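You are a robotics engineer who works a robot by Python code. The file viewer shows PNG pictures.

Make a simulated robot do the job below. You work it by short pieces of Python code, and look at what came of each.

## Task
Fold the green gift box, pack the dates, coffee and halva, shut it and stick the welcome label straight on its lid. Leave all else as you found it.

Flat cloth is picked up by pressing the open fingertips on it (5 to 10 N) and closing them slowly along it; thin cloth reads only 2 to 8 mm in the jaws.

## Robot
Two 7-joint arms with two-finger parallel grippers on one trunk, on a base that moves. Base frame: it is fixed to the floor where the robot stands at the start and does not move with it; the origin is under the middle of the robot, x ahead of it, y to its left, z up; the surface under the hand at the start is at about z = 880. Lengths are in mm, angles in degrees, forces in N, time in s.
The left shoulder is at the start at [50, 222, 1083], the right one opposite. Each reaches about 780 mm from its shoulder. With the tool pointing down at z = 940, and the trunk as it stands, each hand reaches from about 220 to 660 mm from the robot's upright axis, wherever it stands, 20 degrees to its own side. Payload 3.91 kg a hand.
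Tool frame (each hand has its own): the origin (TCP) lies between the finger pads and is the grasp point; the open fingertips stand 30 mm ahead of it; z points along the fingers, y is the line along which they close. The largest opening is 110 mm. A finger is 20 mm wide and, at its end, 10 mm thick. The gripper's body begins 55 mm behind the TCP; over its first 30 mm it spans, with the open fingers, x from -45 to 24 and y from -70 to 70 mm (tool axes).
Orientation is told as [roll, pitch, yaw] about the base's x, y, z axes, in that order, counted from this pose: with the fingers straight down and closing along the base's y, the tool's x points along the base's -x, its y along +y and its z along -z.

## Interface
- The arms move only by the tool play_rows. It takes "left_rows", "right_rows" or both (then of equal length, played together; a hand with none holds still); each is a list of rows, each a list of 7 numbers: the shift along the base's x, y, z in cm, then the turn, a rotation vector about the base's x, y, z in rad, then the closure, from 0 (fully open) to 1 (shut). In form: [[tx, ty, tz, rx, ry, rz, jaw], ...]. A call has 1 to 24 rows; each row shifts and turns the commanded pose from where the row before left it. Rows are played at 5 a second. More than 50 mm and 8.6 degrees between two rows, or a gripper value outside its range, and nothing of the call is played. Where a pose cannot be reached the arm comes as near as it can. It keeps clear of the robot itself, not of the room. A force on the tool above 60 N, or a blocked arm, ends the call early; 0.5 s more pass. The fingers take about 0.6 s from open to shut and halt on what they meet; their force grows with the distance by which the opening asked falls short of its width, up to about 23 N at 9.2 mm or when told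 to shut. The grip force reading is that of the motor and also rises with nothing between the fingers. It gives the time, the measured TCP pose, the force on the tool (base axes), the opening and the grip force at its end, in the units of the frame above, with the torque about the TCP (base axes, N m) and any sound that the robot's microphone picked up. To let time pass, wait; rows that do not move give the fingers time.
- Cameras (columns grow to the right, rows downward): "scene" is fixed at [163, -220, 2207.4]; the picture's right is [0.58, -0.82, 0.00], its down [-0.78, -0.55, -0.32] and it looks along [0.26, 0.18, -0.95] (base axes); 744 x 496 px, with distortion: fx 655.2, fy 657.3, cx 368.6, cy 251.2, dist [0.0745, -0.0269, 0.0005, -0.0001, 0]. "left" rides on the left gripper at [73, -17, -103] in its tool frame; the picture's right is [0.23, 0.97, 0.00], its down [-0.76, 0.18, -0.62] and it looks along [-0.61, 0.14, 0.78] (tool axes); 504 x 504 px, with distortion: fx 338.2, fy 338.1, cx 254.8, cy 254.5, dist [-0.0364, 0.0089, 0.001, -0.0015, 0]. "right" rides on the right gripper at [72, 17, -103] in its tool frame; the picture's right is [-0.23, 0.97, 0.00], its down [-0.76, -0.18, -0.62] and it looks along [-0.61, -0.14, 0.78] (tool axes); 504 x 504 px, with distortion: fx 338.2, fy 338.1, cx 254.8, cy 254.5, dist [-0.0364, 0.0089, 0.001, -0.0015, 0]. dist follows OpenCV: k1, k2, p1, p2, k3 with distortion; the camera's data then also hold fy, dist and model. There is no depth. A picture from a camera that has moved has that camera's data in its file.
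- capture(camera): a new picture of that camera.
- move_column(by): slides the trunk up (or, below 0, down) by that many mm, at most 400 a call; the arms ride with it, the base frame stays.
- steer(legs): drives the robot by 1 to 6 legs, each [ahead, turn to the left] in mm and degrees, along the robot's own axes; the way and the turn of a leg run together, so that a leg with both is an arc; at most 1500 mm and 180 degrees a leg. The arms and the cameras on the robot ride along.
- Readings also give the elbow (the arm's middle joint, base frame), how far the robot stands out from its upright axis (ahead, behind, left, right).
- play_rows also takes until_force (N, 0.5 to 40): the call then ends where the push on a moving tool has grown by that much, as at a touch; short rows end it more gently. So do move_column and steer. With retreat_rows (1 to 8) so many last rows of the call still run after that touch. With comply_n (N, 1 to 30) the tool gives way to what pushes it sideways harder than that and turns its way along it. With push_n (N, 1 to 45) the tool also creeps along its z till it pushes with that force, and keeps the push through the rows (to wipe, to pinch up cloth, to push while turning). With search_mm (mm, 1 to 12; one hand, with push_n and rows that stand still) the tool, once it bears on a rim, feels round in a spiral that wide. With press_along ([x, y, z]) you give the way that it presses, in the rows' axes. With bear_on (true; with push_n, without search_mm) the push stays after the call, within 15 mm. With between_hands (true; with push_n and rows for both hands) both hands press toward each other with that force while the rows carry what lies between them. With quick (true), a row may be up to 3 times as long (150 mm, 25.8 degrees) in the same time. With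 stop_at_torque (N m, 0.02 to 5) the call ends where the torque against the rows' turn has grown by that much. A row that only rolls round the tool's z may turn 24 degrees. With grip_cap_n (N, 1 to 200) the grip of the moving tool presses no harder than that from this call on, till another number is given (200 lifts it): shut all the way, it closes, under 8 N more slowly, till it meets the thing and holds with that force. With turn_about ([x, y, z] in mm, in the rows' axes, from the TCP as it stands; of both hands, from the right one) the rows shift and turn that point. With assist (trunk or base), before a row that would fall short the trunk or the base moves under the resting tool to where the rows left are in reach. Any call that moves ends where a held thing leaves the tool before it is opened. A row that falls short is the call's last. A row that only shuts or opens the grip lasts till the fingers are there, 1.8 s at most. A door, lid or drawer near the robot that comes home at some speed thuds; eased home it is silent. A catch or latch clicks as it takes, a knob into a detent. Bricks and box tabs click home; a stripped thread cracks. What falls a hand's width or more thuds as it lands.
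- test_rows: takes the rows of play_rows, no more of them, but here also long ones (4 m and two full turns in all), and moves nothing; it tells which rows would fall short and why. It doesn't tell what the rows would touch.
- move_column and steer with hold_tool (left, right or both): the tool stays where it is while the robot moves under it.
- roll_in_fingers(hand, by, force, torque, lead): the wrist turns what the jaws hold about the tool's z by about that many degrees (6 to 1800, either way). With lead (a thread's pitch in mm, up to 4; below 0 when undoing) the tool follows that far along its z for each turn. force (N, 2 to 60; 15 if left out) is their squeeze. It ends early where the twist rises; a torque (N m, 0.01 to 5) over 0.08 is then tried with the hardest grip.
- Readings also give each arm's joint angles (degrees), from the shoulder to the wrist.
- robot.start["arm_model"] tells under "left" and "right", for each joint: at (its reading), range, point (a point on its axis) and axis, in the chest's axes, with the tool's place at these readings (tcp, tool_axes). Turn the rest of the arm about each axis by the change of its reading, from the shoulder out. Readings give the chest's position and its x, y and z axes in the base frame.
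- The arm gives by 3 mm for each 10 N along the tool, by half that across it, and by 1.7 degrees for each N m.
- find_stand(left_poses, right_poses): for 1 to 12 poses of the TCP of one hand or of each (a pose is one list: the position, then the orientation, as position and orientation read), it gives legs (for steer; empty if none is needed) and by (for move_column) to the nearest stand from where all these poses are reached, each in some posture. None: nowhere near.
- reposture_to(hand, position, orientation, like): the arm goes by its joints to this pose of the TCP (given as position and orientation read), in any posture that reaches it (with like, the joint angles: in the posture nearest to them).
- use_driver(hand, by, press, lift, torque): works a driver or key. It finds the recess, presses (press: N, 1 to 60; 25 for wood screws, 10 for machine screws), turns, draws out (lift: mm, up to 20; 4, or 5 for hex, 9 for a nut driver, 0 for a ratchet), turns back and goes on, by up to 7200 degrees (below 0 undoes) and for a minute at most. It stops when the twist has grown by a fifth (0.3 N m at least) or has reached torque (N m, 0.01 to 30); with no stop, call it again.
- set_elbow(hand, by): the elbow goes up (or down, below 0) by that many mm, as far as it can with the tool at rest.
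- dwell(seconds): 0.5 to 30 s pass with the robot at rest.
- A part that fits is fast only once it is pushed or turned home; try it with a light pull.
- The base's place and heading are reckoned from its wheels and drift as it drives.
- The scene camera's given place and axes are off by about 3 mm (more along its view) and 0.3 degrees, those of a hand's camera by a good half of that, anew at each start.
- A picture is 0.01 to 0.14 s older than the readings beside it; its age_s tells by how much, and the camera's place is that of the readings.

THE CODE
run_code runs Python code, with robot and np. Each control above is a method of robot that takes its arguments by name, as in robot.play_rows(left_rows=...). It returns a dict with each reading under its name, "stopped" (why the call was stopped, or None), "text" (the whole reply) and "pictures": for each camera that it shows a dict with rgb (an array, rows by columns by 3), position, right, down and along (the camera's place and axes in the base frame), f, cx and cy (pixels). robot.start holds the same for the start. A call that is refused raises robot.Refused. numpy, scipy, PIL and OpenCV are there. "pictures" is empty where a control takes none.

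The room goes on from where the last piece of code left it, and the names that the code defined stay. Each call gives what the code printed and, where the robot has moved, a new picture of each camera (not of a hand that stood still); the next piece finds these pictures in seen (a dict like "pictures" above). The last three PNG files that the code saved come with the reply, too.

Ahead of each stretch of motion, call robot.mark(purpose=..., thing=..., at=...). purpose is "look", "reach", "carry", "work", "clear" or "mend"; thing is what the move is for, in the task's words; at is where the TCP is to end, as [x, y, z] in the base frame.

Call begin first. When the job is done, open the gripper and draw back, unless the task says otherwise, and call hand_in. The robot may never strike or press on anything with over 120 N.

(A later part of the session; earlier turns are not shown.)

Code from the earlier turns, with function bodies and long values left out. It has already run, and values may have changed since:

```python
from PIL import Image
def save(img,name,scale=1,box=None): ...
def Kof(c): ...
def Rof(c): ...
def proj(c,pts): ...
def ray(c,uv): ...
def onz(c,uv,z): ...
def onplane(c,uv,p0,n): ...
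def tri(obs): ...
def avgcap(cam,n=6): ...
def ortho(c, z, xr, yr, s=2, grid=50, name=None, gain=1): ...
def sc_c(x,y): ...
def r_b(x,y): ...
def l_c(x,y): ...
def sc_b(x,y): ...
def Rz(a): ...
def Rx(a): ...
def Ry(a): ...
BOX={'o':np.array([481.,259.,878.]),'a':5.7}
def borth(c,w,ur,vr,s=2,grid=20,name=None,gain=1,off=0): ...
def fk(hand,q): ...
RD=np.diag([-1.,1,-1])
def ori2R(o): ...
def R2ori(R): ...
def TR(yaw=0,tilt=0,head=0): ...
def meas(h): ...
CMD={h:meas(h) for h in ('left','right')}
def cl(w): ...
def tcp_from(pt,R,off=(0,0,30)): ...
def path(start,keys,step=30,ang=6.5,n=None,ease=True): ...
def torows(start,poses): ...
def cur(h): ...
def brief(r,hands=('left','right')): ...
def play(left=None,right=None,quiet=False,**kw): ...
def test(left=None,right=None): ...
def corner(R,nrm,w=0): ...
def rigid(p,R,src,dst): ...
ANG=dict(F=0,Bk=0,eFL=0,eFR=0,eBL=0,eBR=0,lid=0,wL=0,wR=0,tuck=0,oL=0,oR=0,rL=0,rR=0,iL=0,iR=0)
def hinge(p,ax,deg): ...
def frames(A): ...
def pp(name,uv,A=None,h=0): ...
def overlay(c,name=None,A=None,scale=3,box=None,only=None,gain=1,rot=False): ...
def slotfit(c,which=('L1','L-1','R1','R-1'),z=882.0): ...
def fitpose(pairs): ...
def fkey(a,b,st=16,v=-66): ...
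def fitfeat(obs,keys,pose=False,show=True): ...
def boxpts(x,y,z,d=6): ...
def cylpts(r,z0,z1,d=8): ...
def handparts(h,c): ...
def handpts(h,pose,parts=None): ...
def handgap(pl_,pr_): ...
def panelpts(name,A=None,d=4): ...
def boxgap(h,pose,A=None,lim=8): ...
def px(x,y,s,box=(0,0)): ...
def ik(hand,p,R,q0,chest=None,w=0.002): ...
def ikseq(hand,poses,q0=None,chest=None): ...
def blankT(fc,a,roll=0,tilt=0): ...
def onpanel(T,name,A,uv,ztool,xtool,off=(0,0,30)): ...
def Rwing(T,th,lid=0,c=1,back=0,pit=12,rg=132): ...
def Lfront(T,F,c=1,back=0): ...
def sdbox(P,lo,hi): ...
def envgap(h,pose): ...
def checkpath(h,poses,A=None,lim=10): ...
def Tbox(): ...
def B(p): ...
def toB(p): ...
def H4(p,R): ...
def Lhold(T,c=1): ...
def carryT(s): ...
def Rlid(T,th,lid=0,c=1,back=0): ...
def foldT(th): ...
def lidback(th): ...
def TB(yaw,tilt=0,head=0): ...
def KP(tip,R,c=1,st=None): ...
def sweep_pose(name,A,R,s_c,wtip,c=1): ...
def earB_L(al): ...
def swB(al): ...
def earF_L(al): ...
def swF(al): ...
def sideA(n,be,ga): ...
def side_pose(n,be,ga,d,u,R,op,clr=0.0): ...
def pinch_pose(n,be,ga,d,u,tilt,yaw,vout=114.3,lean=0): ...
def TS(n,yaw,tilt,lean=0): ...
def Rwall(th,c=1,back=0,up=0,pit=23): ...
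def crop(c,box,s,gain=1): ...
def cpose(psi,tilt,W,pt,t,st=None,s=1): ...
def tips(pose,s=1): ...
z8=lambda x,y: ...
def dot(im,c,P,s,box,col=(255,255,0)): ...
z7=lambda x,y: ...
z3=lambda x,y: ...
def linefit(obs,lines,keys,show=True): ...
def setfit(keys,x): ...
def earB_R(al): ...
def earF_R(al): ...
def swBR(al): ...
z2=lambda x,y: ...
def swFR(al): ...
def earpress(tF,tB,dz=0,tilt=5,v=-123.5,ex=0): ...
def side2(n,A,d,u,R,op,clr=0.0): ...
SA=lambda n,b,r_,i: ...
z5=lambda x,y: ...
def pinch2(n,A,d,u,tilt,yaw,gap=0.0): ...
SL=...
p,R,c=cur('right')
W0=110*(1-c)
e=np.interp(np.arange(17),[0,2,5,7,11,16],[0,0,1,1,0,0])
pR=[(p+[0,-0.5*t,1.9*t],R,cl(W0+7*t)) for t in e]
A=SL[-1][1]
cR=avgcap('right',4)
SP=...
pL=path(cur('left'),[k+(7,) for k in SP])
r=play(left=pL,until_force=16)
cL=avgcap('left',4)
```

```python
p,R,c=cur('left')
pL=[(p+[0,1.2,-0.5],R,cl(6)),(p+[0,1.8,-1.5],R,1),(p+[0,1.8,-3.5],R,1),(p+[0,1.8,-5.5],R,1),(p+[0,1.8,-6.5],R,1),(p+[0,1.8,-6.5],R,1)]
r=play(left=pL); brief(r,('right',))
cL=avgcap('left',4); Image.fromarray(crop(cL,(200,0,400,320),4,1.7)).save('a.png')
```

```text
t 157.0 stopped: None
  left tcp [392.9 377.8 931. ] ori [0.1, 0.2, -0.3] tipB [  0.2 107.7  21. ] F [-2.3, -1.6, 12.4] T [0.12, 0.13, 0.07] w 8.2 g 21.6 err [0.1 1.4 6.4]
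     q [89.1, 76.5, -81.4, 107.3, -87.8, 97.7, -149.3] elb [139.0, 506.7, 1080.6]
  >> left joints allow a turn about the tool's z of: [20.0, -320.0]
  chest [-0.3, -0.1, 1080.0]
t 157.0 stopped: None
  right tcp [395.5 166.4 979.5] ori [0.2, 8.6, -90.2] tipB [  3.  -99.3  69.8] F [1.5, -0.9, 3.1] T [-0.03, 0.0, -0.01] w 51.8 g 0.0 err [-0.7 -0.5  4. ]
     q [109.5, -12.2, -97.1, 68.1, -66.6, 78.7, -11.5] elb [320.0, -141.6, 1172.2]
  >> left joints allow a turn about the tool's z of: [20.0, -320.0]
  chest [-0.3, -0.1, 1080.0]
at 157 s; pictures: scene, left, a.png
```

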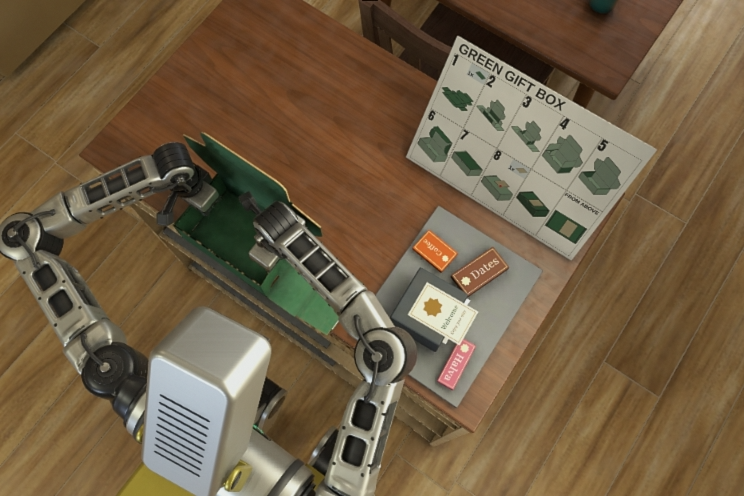

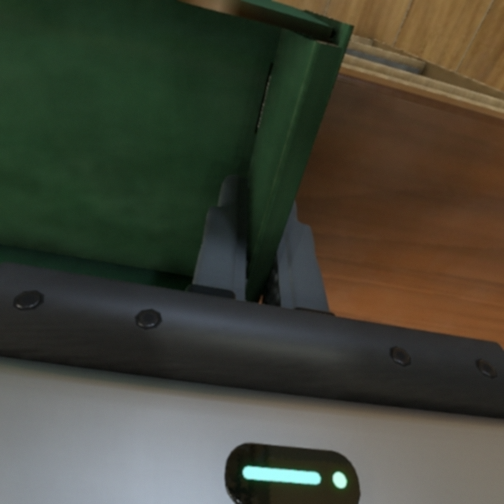

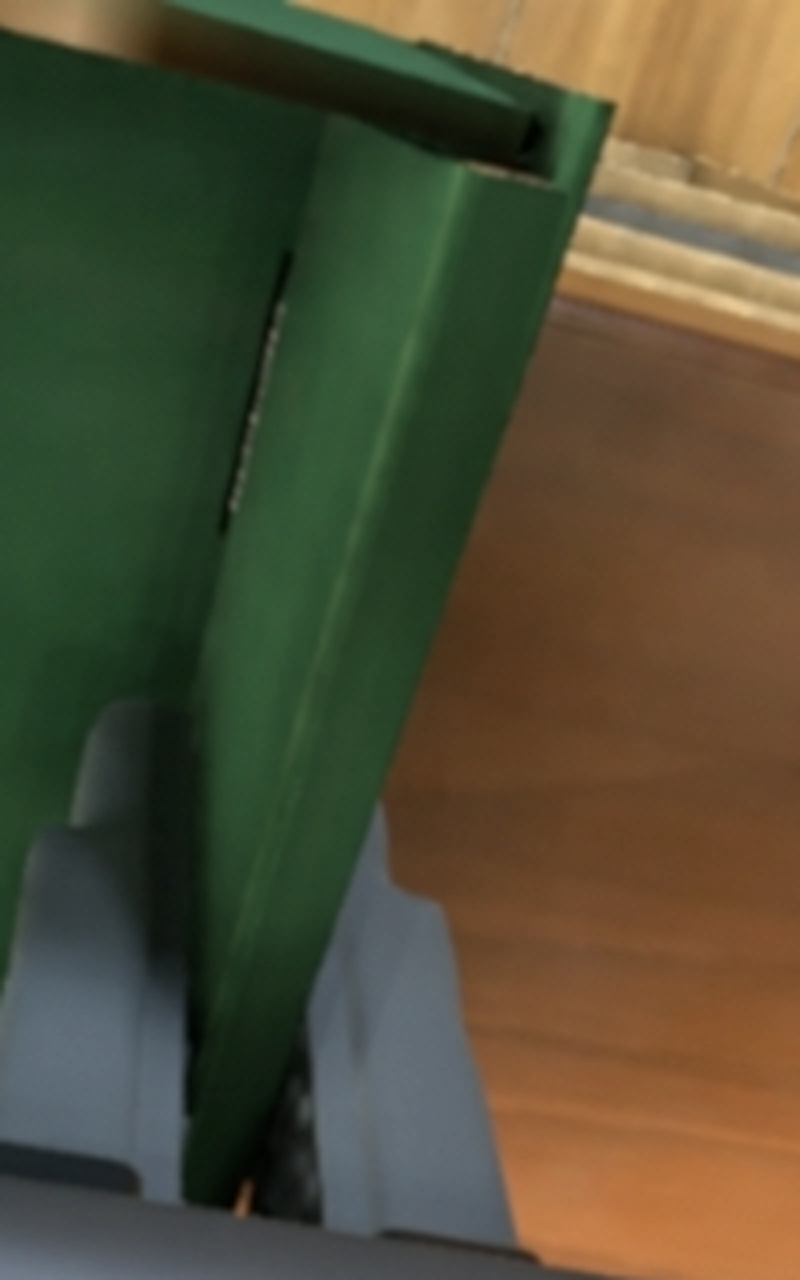

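```python
print(r['text']); print(r.keys())
cL=avgcap('left',10); Image.fromarray(crop(cL,(235,10,365,150),8,2.6)).save('a.png')
```

```text
t: 157.0
left_position: [392.9, 377.8, 931.0]
left_orientation: [0.1, 0.2, -0.3]
left_contact_force: [-2.3, -1.6, 12.4]
left_ft_torque: [0.12, 0.13, 0.07]
left_width: 8.2
left_grip_force: 21.6
left_joint angles: [89.1, 76.5, -81.4, 107.3, -87.8, 97.7, -149.3]
left_elbow: [139.0, 506.7, 1080.6]
right_position: [395.5, 166.4, 979.5]
right_orientation: [0.2, 8.6, -90.2]
right_contact_force: [1.5, -0.9, 3.1]
right_ft_torque: [-0.03, 0.0, -0.01]
right_width: 51.8
right_grip_force: 0.0
right_joint angles: [109.5, -12.2, -97.1, 68.1, -66.6, 78.7, -11.5]
right_elbow: [320.0, -141.6, 1172.2]
left joints allow a turn about the tool's z of: [20.0, -320.0]
trunk travel left (down, up): [-322.0, 160.0]
robot x, y, heading: [-0.3, -1.8, -0.1]
stands out: [453.0, 293.0, 568.0, 293.0]
chest position: [-0.3, -0.1, 1080.0]
chest axes: [[1.0, 0.0001, 0.0011], [-0.0001, 1.0, 0.0011], [-0.0011, -0.0011, 1.0]]
dict_keys(['stopped', 'text', 't', 'left_position', 'left_orientation', 'left_contact_force', 'left_ft_torque', 'left_width', 'left_grip_force', 'left_joint angles', 'left_elbow', 'right_position', 'right_orientation', 'right_contact_force', 'right_ft_torque', 'right_width', 'right_grip_force', 'right_joint angles', 'right_elbow', "left joints allow a turn about the tool's z of", 'trunk travel left (down, up)', 'robot x, y, heading', 'stands out', 'chest position', 'chest axes', 'pictures'])
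at 157 s; pictures: a.png
```

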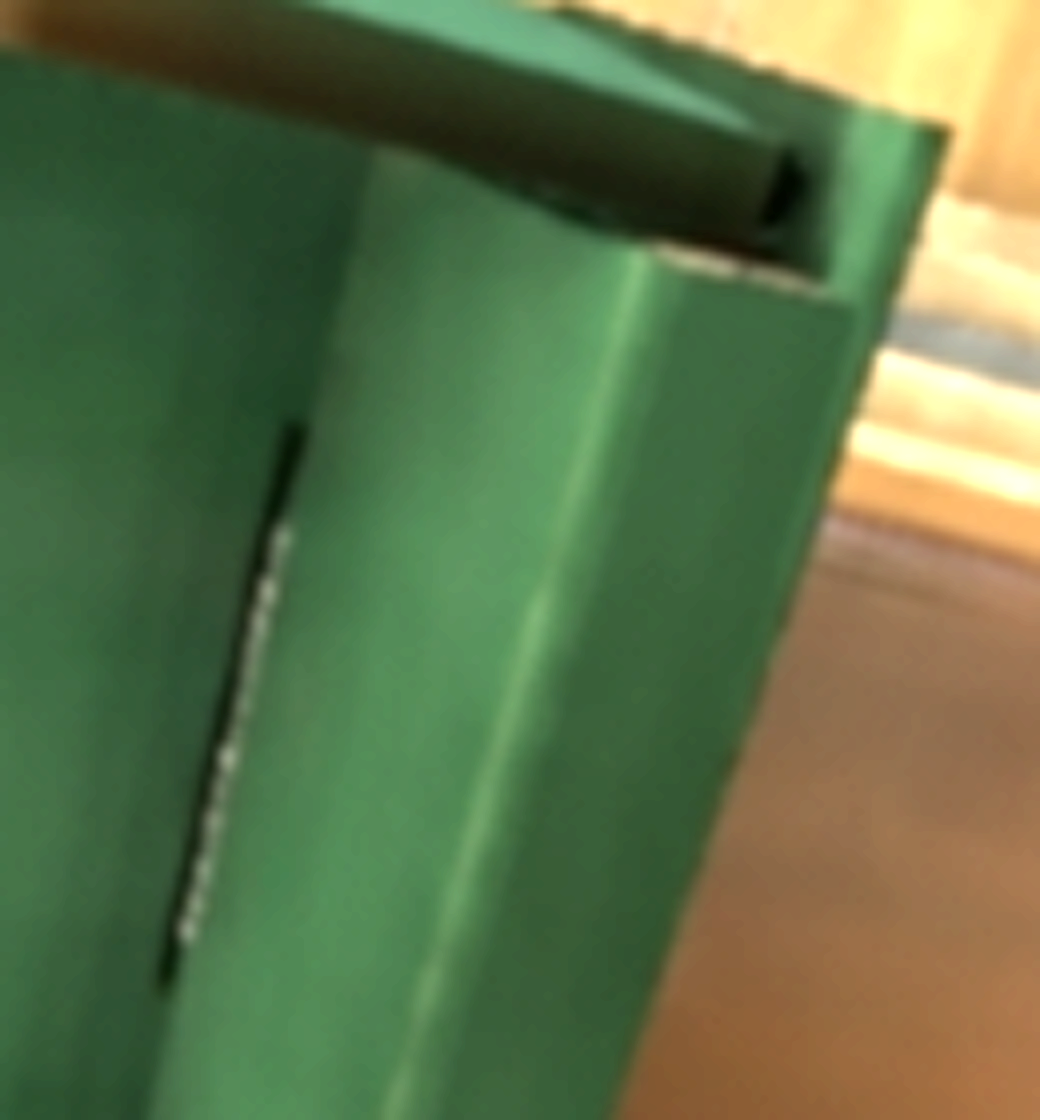

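```python
p,R,c=cur('left')
pL=[(p+[0,0,-d],R,1) for d in (2.5,5,7.5,10,12)]
r=play(left=pL,until_force=30); brief(r,('right',))
cL=avgcap('left',8); Image.fromarray(crop(cL,(235,0,385,150),7,2.6)).save('a.png')
```

```text
t 158.3 stopped: None
  left tcp [391.8 376.7 928. ] ori [0.1, -0.5, -0.1] tipB [ -0.5 106.6  18. ] F [-3.0, 1.7, 28.3] T [0.11, 0.05, 0.13] w 8.9 g 22.8 err [-1.   0.3 15.4]
     q [88.4, 76.9, -81.4, 107.6, -88.4, 96.5, -149.3] elb [137.6, 508.6, 1081.4]
  >> left joints allow a turn about the tool's z of: [20.0, -320.0]
  chest [-3.1, -1.3, 1079.7]
t 158.3 stopped: None
  right tcp [396.7 164.5 980. ] ori [0.2, 8.6, -90.2] tipB [   4.2 -101.2   70.3] F [1.8, -0.2, 2.3] T [-0.02, -0.07, -0.02] w 51.8 g 0.1 err [ 0.5 -2.4  4.5]
     q [109.5, -12.2, -97.1, 68.1, -66.6, 78.7, -11.5] elb [320.0, -141.6, 1172.2]
  >> left joints allow a turn about the tool's z of: [20.0, -320.0]
  chest [-3.1, -1.3, 1079.7]
at 158 s; pictures: scene, left, a.png
```

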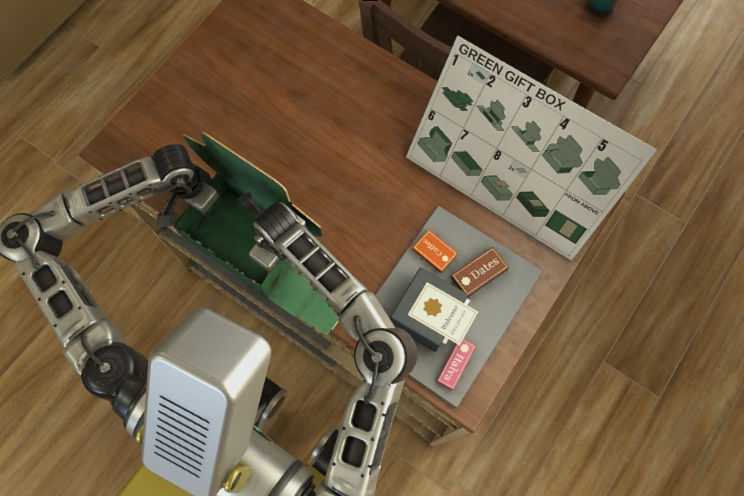

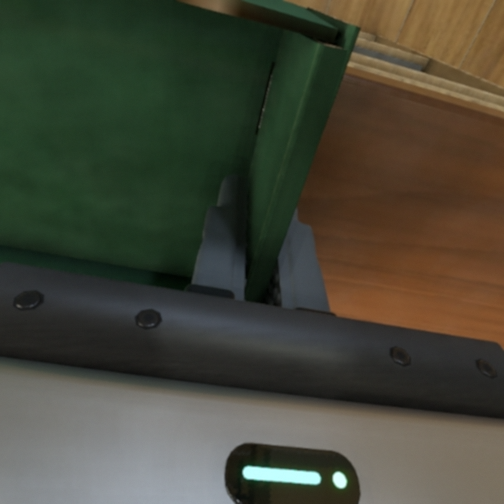

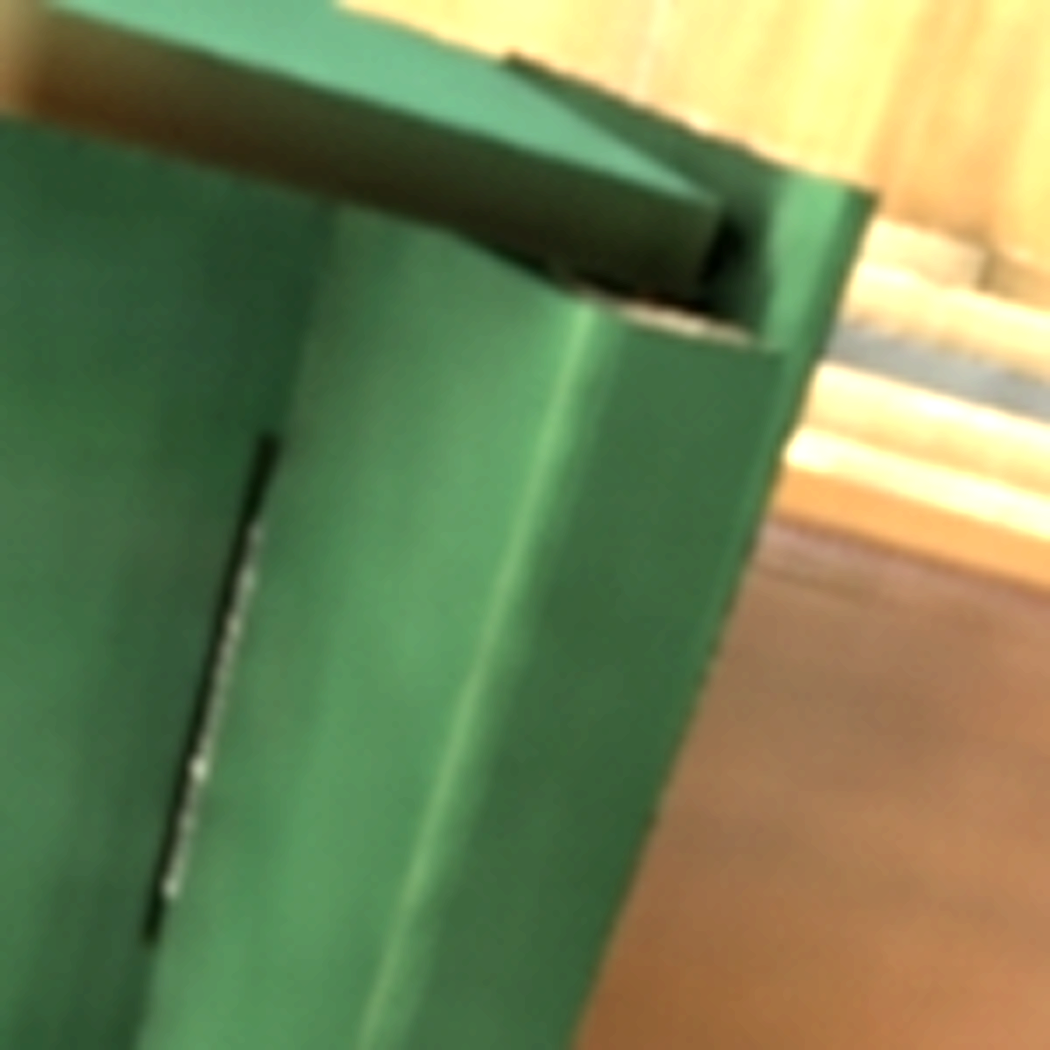

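```python
pm,Rm=meas('left'); tip0=toB(pm+Rm[:,2]*30); print(tip0)
BOX['o'][:2]=(392.6,268.6)
vS=tip0[1]+270.2-268.6+0.6
def palm(th,u,w,W=10.5): return KP((u,vS,w),TB(0,th,0),cl(W))
k0=(pm+[0.5,0.8,0.5],CMD['left'][1],cl(11.5),8)
k1=palm(15,11,21,11.5); k2=palm(32,24,23.5,11.0); k3=palm(32,24,12,9.5)
for k in (k1,k2,k3): print(toB(k[0]+k[1]@np.array([24,0,-55])).round(1),tips(k)[0],boxgap('left',k,None,6)[0],handgap(k,cur('right')))
pL=path(cur('left'),[k0,k1,k2],ang=5.5)
print(len(pL),robot.test_rows(left_rows=torows(CMD['left'],pL+[k3]))['text']); ikseq('left',[k1,k2,k3])
```

```text
[ -0.5 106.6  18. ]
[-34.2 108.8  96.9] [  1.3 114.5  18.4] [('finger', 'eFL', 3.3), ('finger', 'eBL', 3.3), ('finger', 'oL', 1.1), ('finger', 'rL', 1.6), ('finger', 'iL', 0.4)] (68.6, 'body', 'cam')
[-41.4 108.8  82.9] [ 15.5 114.3  18.2] [('finger', 'eFL', 3.0), ('finger', 'eBL', 3.0), ('finger', 'oL', 0.8), ('finger', 'rL', 1.3), ('body', 'rL', 5.2), ('finger', 'iL', 0.4)] (72.6, 'body', 'cam')
[-41.4 108.8  71.4] [ 15.5 113.5   6.7] [('finger', 'base', 6.0), ('finger', 'eFL', 2.4), ('body', 'eFL', 3.4), ('finger', 'eBL', 2.3), ('finger', 'oL', 0.2), ('body', 'oL', 1.4), ('finger', 'rL', 0.8), ('body', 'rL', 0.8), ('finger', 'iL', 0.3), ('body', 'iL', 2.8)] (76.8, 'body', 'cam')
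10 every row is in reach
[  88.   85.  -81.  117.  -95.   84. -147.] err 0.0 elb [  95.  515. 1081.] wr [ 347.  377. 1114.]
[  86.   94.  -84.  127. -107.   65. -143.] err 0.0 elb [  49.  519. 1082.] wr [ 300.  377. 1090.]
[  85.   94.  -85.  127. -109.   63. -142.] err 0.0 elb [  49.  519. 1081.] wr [ 300.  377. 1079.]
at 158 s; pictures: scene
```

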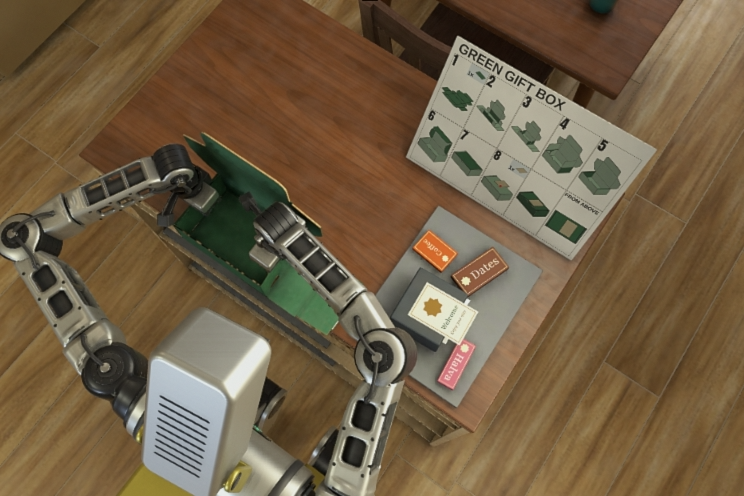

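```python
k1=palm(18,13,23,11.5); k2=palm(38,30,31,11.5)
pL=path(cur('left'),[k0,k1,k2],ang=6)
pr,Rr,cr=cur('right'); pR=[(pr+[0,0,-1.5*min(1,(i+1)/3)],Rr,cr) for i in range(len(pL))]
robot.mark(purpose='work',thing='green gift box: top of the left wall',at=[float(x) for x in palm(38,30,23)[0]])
r=play(left=pL,right=pR)
k3=(k2[0]+[0,0,-1],k2[1],1)
r=play(left=[k3],grip_cap_n=7)
k4=(k2[0]+[0,0,-19],k2[1],1)
r=play(left=path(cur('left'),[k4],n=7,ease=False),until_force=24); print(r['text'])
cL=avgcap('left',4); Image.fromarray(crop(cL,(0,0,504,340),2.5,2)).save('a.png')
```

```text
t 160.7 stopped: None
  left tcp [403.2 380.  936.4] ori [-0.1, -37.5, -0.3] tipB [ 28.9 111.3  32.6] F [-1.7, 2.8, 1.1] T [-0.19, 0.23, -0.34] w 13.6 g 4.0 err [-0.9  2.6  1.8]
     q [82.8, 96.8, -82.0, 129.8, -111.2, 59.2, -141.1] elb [33.2, 522.7, 1081.7]
  right tcp [398.4 166.  979.3] ori [0.4, 8.4, -90.1] tipB [  6.  -98.2  69.6] F [2.0, -1.0, 6.8] T [-0.11, -0.07, -0.07] w 52.4 g 0.5 err [ 2.2 -0.9  5.3]
     q [109.6, -12.1, -97.1, 68.1, -66.7, 78.7, -11.4] elb [320.0, -141.6, 1172.2]
  >> left joints allow a turn about the tool's z of: [30.0, -310.0]
  >> right joints allow a turn about the tool's z of: [190.0, -160.0]
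  chest [0.1, 1.0, 1080.9]
t 161.4 stopped: None
  left tcp [402.3 379.  934.3] ori [-0.2, -37.9, -0.1] tipB [ 28.1 110.3  30.6] F [-0.8, 3.8, 1.0] T [-0.21, 0.22, -0.23] w 13.2 g 5.8 err [-1.8  1.6  0.7]
     q [82.6, 96.9, -82.2, 129.7, -111.6, 58.5, -140.9] elb [34.3, 521.8, 1084.0]
  >> left joints allow a turn about the tool's z of: [30.0, -310.0]
  chest [0.2, 1.0, 1080.9]
t 163.2 stopped: None
  left tcp [402.9 379.5 928. ] ori [0.2, -37.7, -0.5] tipB [ 28.6 110.8  24.3] F [-0.4, 5.3, 23.7] T [-0.1, 1.01, -0.19] w 13.7 g 7.1 err [-1.2  2.1 12.4]
     q [81.3, 96.7, -82.7, 129.5, -113.1, 57.5, -140.4] elb [36.0, 521.8, 1084.6]
  >> left joints allow a turn about the tool's z of: [30.0, -310.0]
  chest [-2.7, -0.2, 1081.2]
t: 163.2
left_position: [402.9, 379.5, 928.0]
left_orientation: [0.2, -37.7, -0.5]
left_contact_force: [-0.4, 5.3, 23.7]
left_ft_torque: [-0.1, 1.01, -0.19]
left_width: 13.7
left_grip_force: 7.1
left_joint angles: [81.3, 96.7, -82.7, 129.5, -113.1, 57.5, -140.4]
left_elbow: [36.0, 521.8, 1084.6]
right_position: [398.2, 165.6, 979.3]
right_orientation: [0.4, 8.5, -90.2]
right_contact_force: [2.4, -0.6, 6.5]
right_ft_torque: [-0.06, -0.05, -0.05]
right_width: 52.3
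right_grip_force: 0.0
right_joint angles: [109.4, -12.2, -97.1, 67.9, -66.7, 78.6, -11.5]
right_elbow: [320.0, -141.6, 1172.2]
left joints allow a turn about the tool's z of: [30.0, -310.0]
trunk travel left (down, up): [-322.0, 160.0]
robot x, y, heading: [-0.2, -1.8, -0.1]
stands out: [453.0, 293.0, 581.0, 293.0]
chest position: [-2.7, -0.2, 1081.2]
chest axes: [[1.0, 0.0, 0.0016], [0.0, 1.0, 0.0012], [-0.0016, -0.0012, 1.0]]
at 163 s; pictures: scene, left, a.png
```

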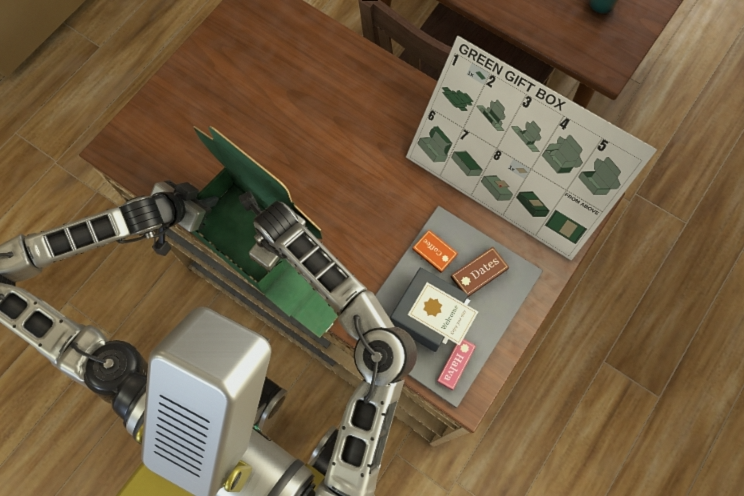

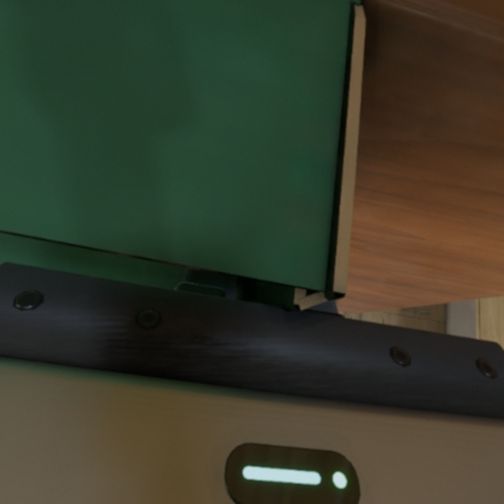

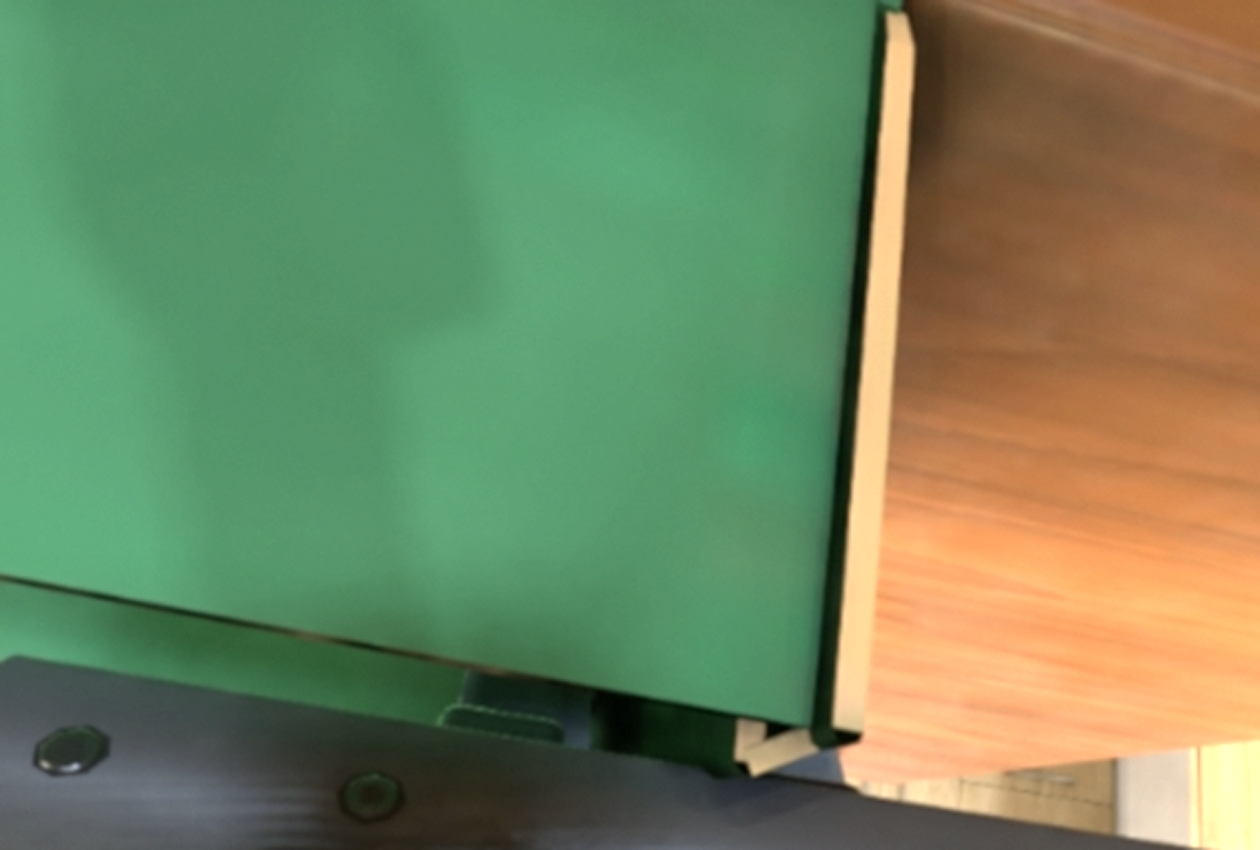

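```python
cS=avgcap('scene',6); cR=avgcap('right',4); cL=avgcap('left',6)
z25=lambda x,y: px(x,y,2.5,(0,0,504,340))
ANG.update(F=90,Bk=90,oL=90,rL=62,iL=115)
obs=[(cL,'oL',(-72.5,186),z25(848,735),0),(cL,'oL',(-72.5,114.5),z25(898,15),0),(cL,'iL',(-68.5,192.5),z25(747,765),0)]
lines=[(cL,'F',(-143.5,110.5),(-143.5,-110.5),z25(2,577),-1.25),(cL,'F',(-143.5,110.5),(-143.5,-110.5),z25(700,712),-1.25)]
x=linefit(obs,lines,['oL','rL'])
a0=BOX['a']; o0=BOX['o'].copy(); setfit(['oL','rL'],x)
overlay(cS,'b.png',None,scale=5,box=(130,100,380,345),gain=1.3); overlay(cR,'c.png',None,scale=2,box=(0,0,504,340)); overlay(cL,'a.png',None,scale=2.5,box=(0,0,504,340),gain=2)
```

```text
{'oL': 90.1, 'rL': 81.3, 'x': 403.0, 'y': 269.9, 'a': -4.8} res [-0.2 10.9  0.7 -1.5 -1.8  0.1  0.5 -1.6]
at 164 s; pictures: b.png, c.png, a.png
```

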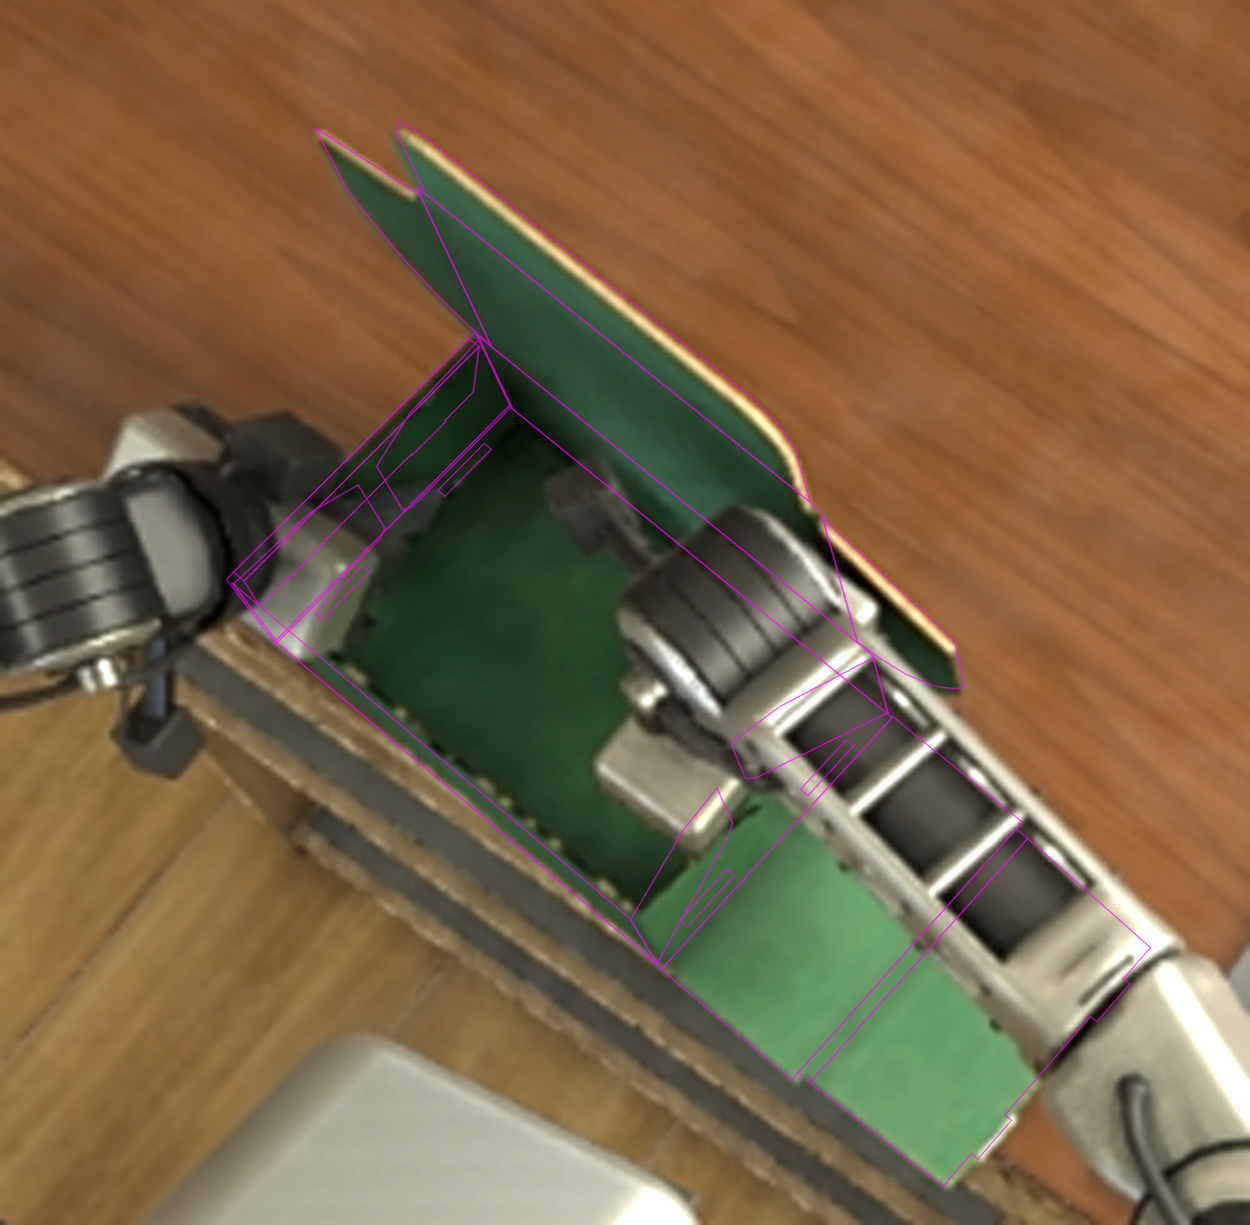

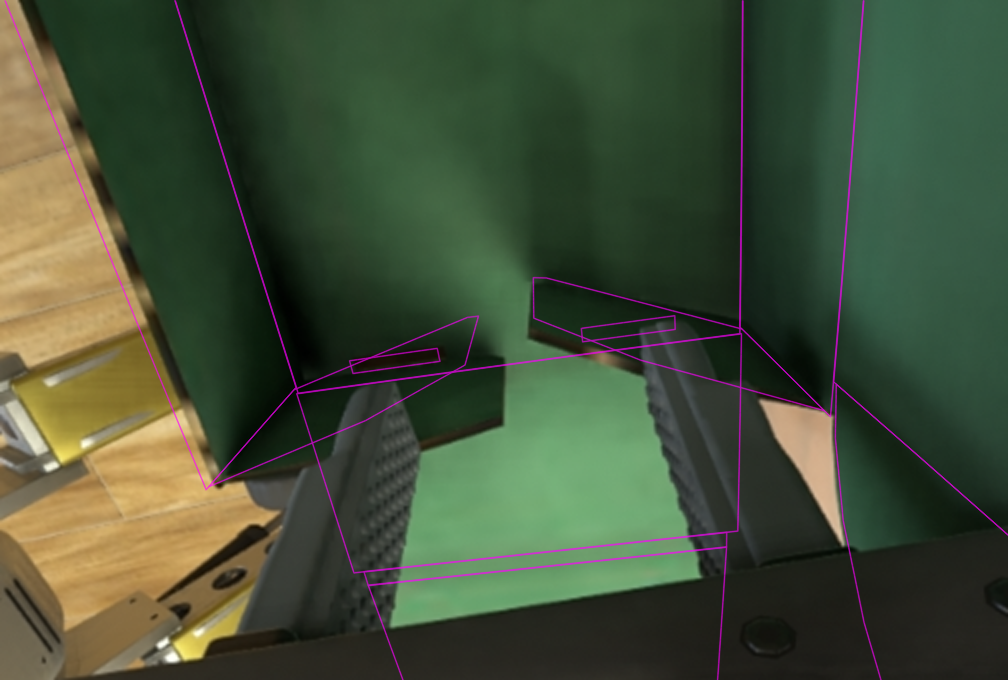

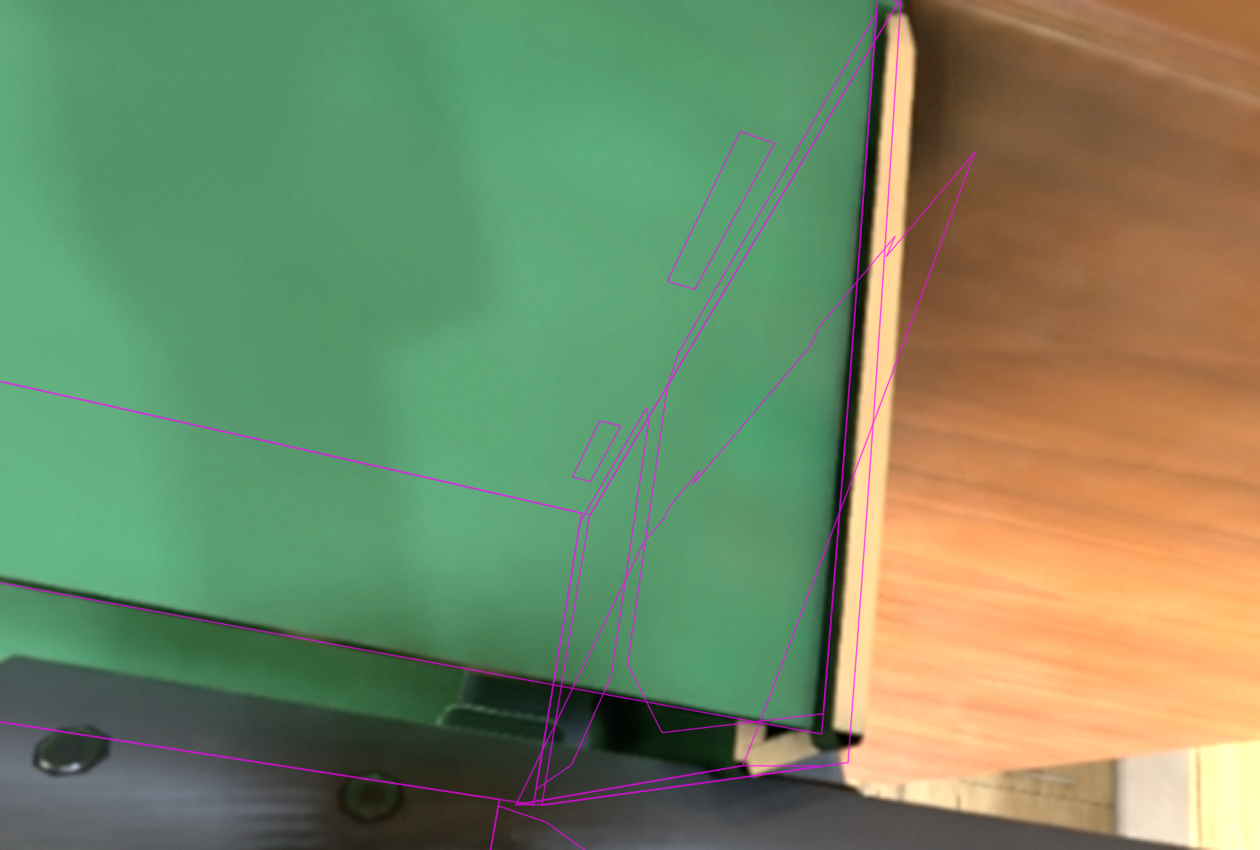

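```python
ANG.update(rL=60,iL=118,eFR=86,eBR=112); BOX['a']=-4.5
pm,Rm=meas('left'); t0=toB(pm+Rm[:,2]*30); print(t0,toB(pm+Rm@np.array([0,0,-25])))
kA=KP((t0[0],109.3,t0[2]-0.5),TB(0,38,0),cl(12))
kB=(kA[0],kA[1],1)
print(kA[0],pm,CMD['left'][0])
pL=path(cur('left')[:2]+(1,),[kB],n=4)
r=play(left=pL+[kB]*2,grip_cap_n=200); print([l for l in r['text'].split('\n') if 'ound' in l or 'click' in l])
r=play(left=path(cur('left'),[(kB[0]+[0,0,-16],kB[1],1)],n=6,ease=False),until_force=32)
cL=avgcap('left',4); Image.fromarray(crop(cL,(230,200,400,340),7,2)).save('a.png')
```

```text
[  9.6 110.7  24.3] [-23.9 108.1  67.8]
[402.7 379.5 927.4] [402.9 379.5 928. ] [404.1 377.4 915.6]
t 164.8 stopped: None
  left tcp [402.3 380.  927.7] ori [0.2, -37.5, -4.4] tipB [  8.9 109.9  23.9] F [0.5, 0.3, -0.5] T [-0.07, 0.29, 0.11] w 8.6 g 22.3 err [-0.4  0.5  0.3]
     q [81.1, 97.9, -82.4, 128.8, -109.2, 55.5, -147.0] elb [29.9, 521.1, 1086.2]
  >> left joints allow a turn about the tool's z of: [20.0, -320.0]
  chest [-0.4, 1.0, 1080.5]
[]
t 166.8 stopped: stopped in row 6 (left hand): the force on the tool changed by as much as was asked; the commanded pose now lies on the row's line, as far along as the tool got
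  left tcp [402.8 380.5 929.2] ori [0.2, -37.3, -4.7] tipB [  9.3 110.3  25.3] F [-0.2, 0.8, 2.1] T [-0.13, 0.15, 0.01] w 8.6 g 22.1 err [0. 0. 0.]
     q [80.5, 97.6, -81.7, 128.3, -108.8, 55.6, -147.6] elb [30.5, 518.9, 1087.8]
  >> left joints allow a turn about the tool's z of: [20.0, -320.0]
  >> stopped in row 6 (left hand): the force on the tool changed by as much as was asked; the commanded pose now lies on the row's line, as far along as the tool got
  chest [-0.7, 1.0, 1080.2]
at 167 s; pictures: scene, left, a.png
```

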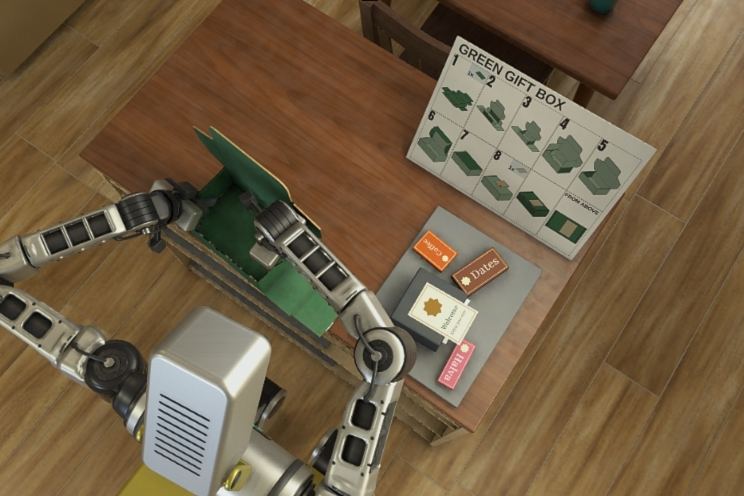

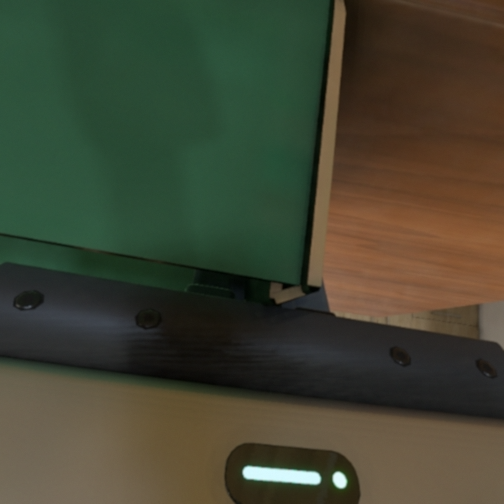

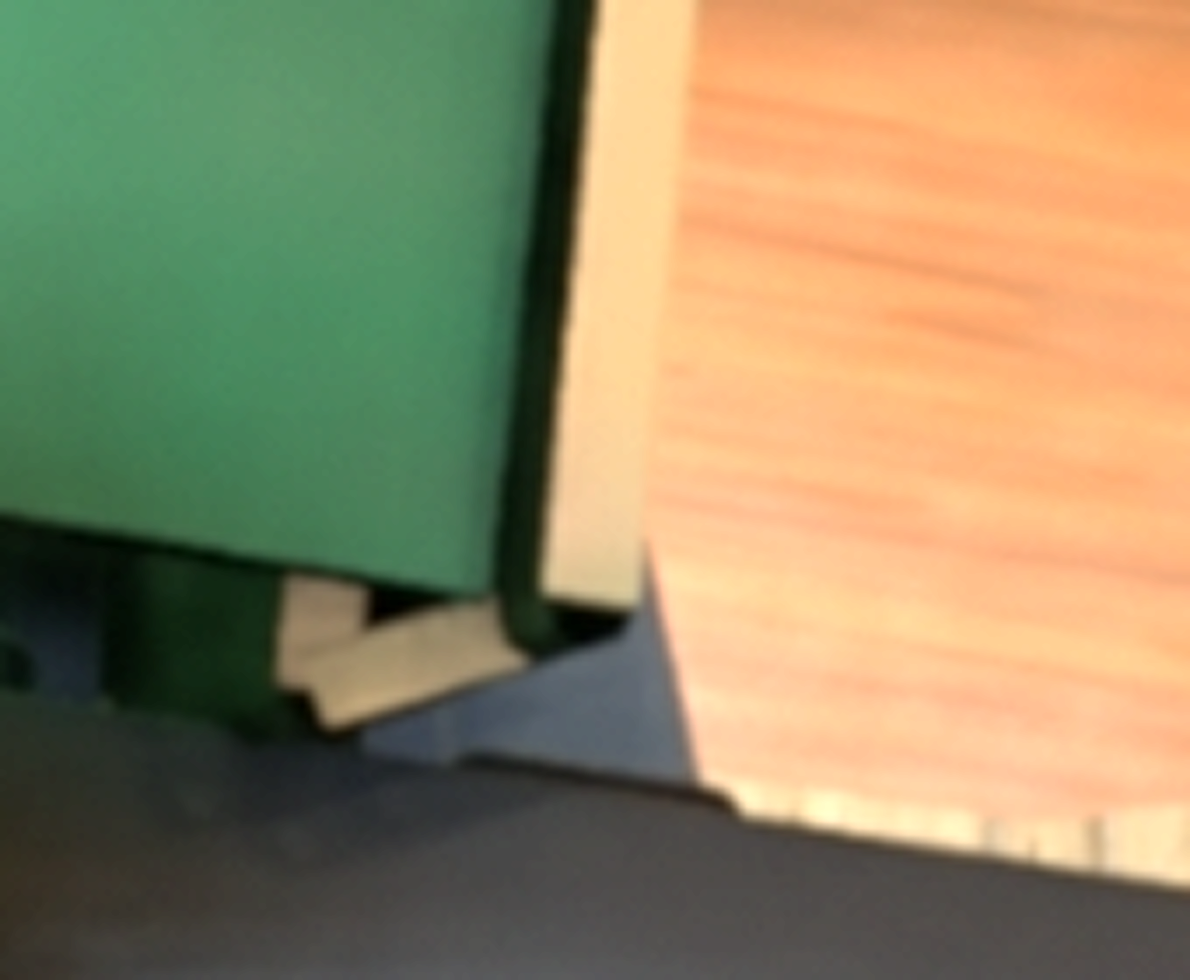

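```python
p,R,c=cur('left')
pL=[(p+[0,0,-d],R,1) for d in (0.3,2,5,8,11,14,17,19)]
r=play(left=pL,grip_cap_n=7)
cL=avgcap('left',4); Image.fromarray(crop(cL,(230,200,400,340),7,2)).save('a.png')
```

```text
t 168.7 stopped: None
  left tcp [402.8 381.4 926.2] ori [0.3, -37.2, -4.8] tipB [  9.2 111.2  22.3] F [2.0, 4.3, 39.1] T [0.04, 1.54, 0.15] w 9.4 g 8.7 err [ 0.   0.9 16. ]
     q [79.6, 97.5, -81.6, 127.9, -109.1, 55.0, -147.7] elb [31.0, 520.1, 1086.9]
  >> left joints allow a turn about the tool's z of: [20.0, -320.0]
  chest [-1.9, -1.3, 1080.3]
at 169 s; pictures: scene, a.png
```

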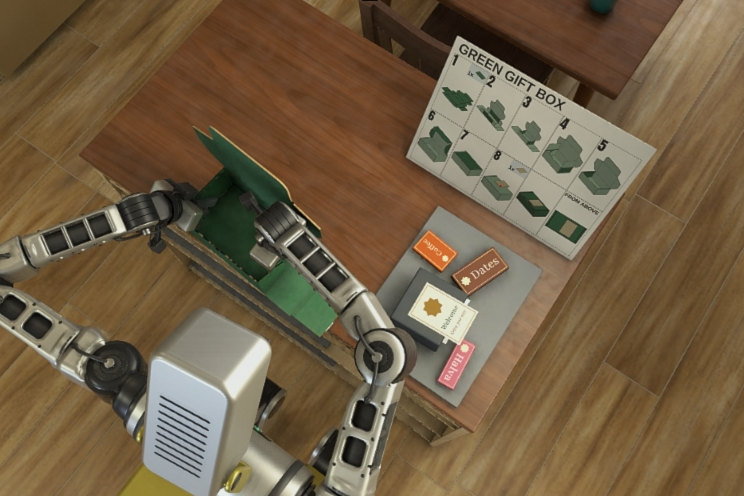

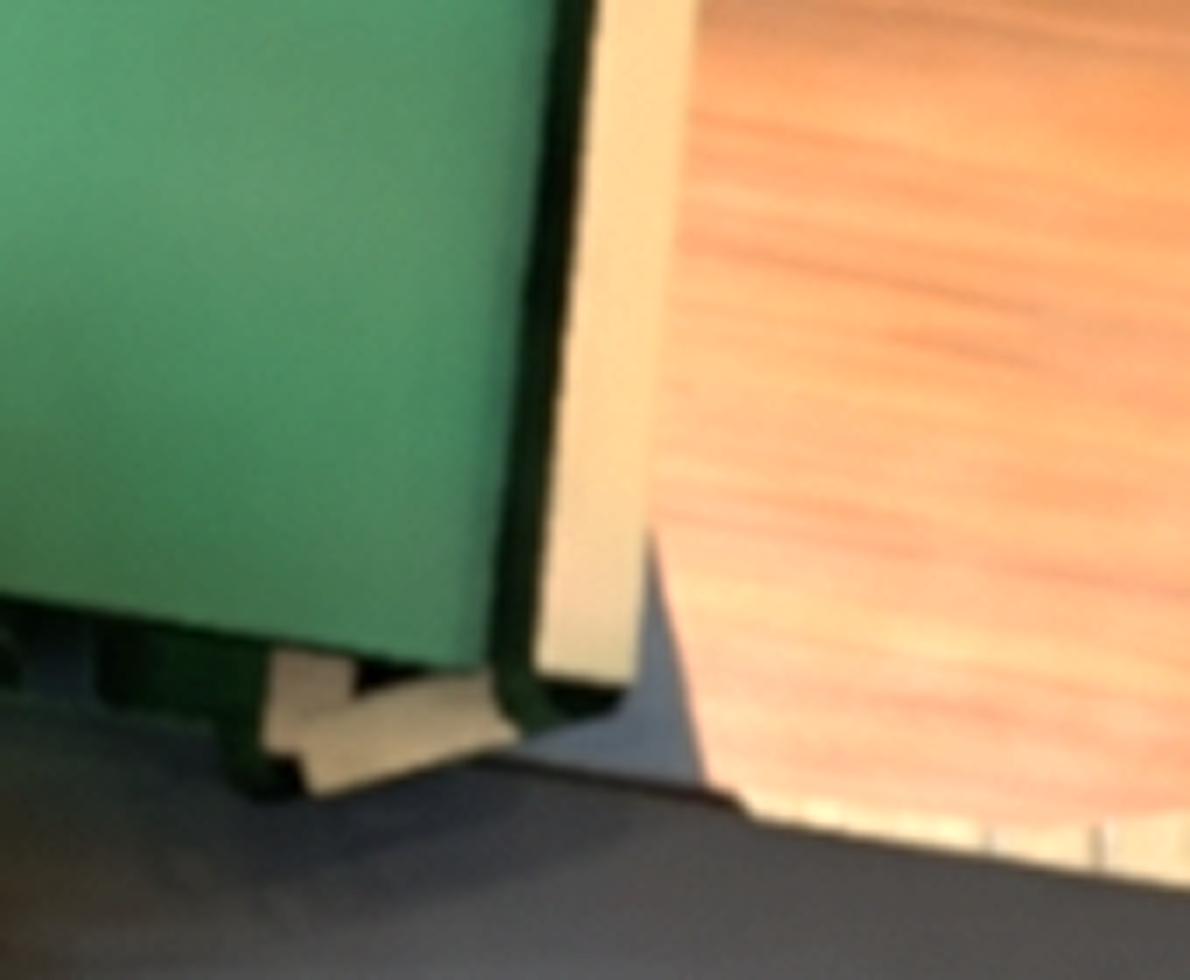

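```python
p,R,c=cur('left')
pL=[(p+[0,0.5,d],R,1) for d in (5,10,11,11,7,3,0,-2.5,-3.5,-3.5)]
r=play(left=pL,grip_cap_n=200); print([l for l in r['text'].split('\n') if 'ound' in l or 'click' in l])
cL=avgcap('left',4); Image.fromarray(crop(cL,(230,200,400,340),7,2)).save('a.png')
```

```text
t 170.7 stopped: None
  left tcp [402.7 381.4 926. ] ori [0.5, -37.1, -5.0] tipB [  9.1 111.3  22.1] F [1.4, 3.9, 44.1] T [-0.09, 1.68, 0.01] w 8.9 g 23.2 err [-0.1  0.4 19.3]
     q [79.0, 97.4, -81.1, 127.8, -108.9, 54.9, -148.0] elb [31.0, 520.1, 1086.9]
  >> left joints allow a turn about the tool's z of: [20.0, -320.0]
  chest [-2.3, -1.6, 1080.3]
[]
at 171 s; pictures: scene, a.png
```

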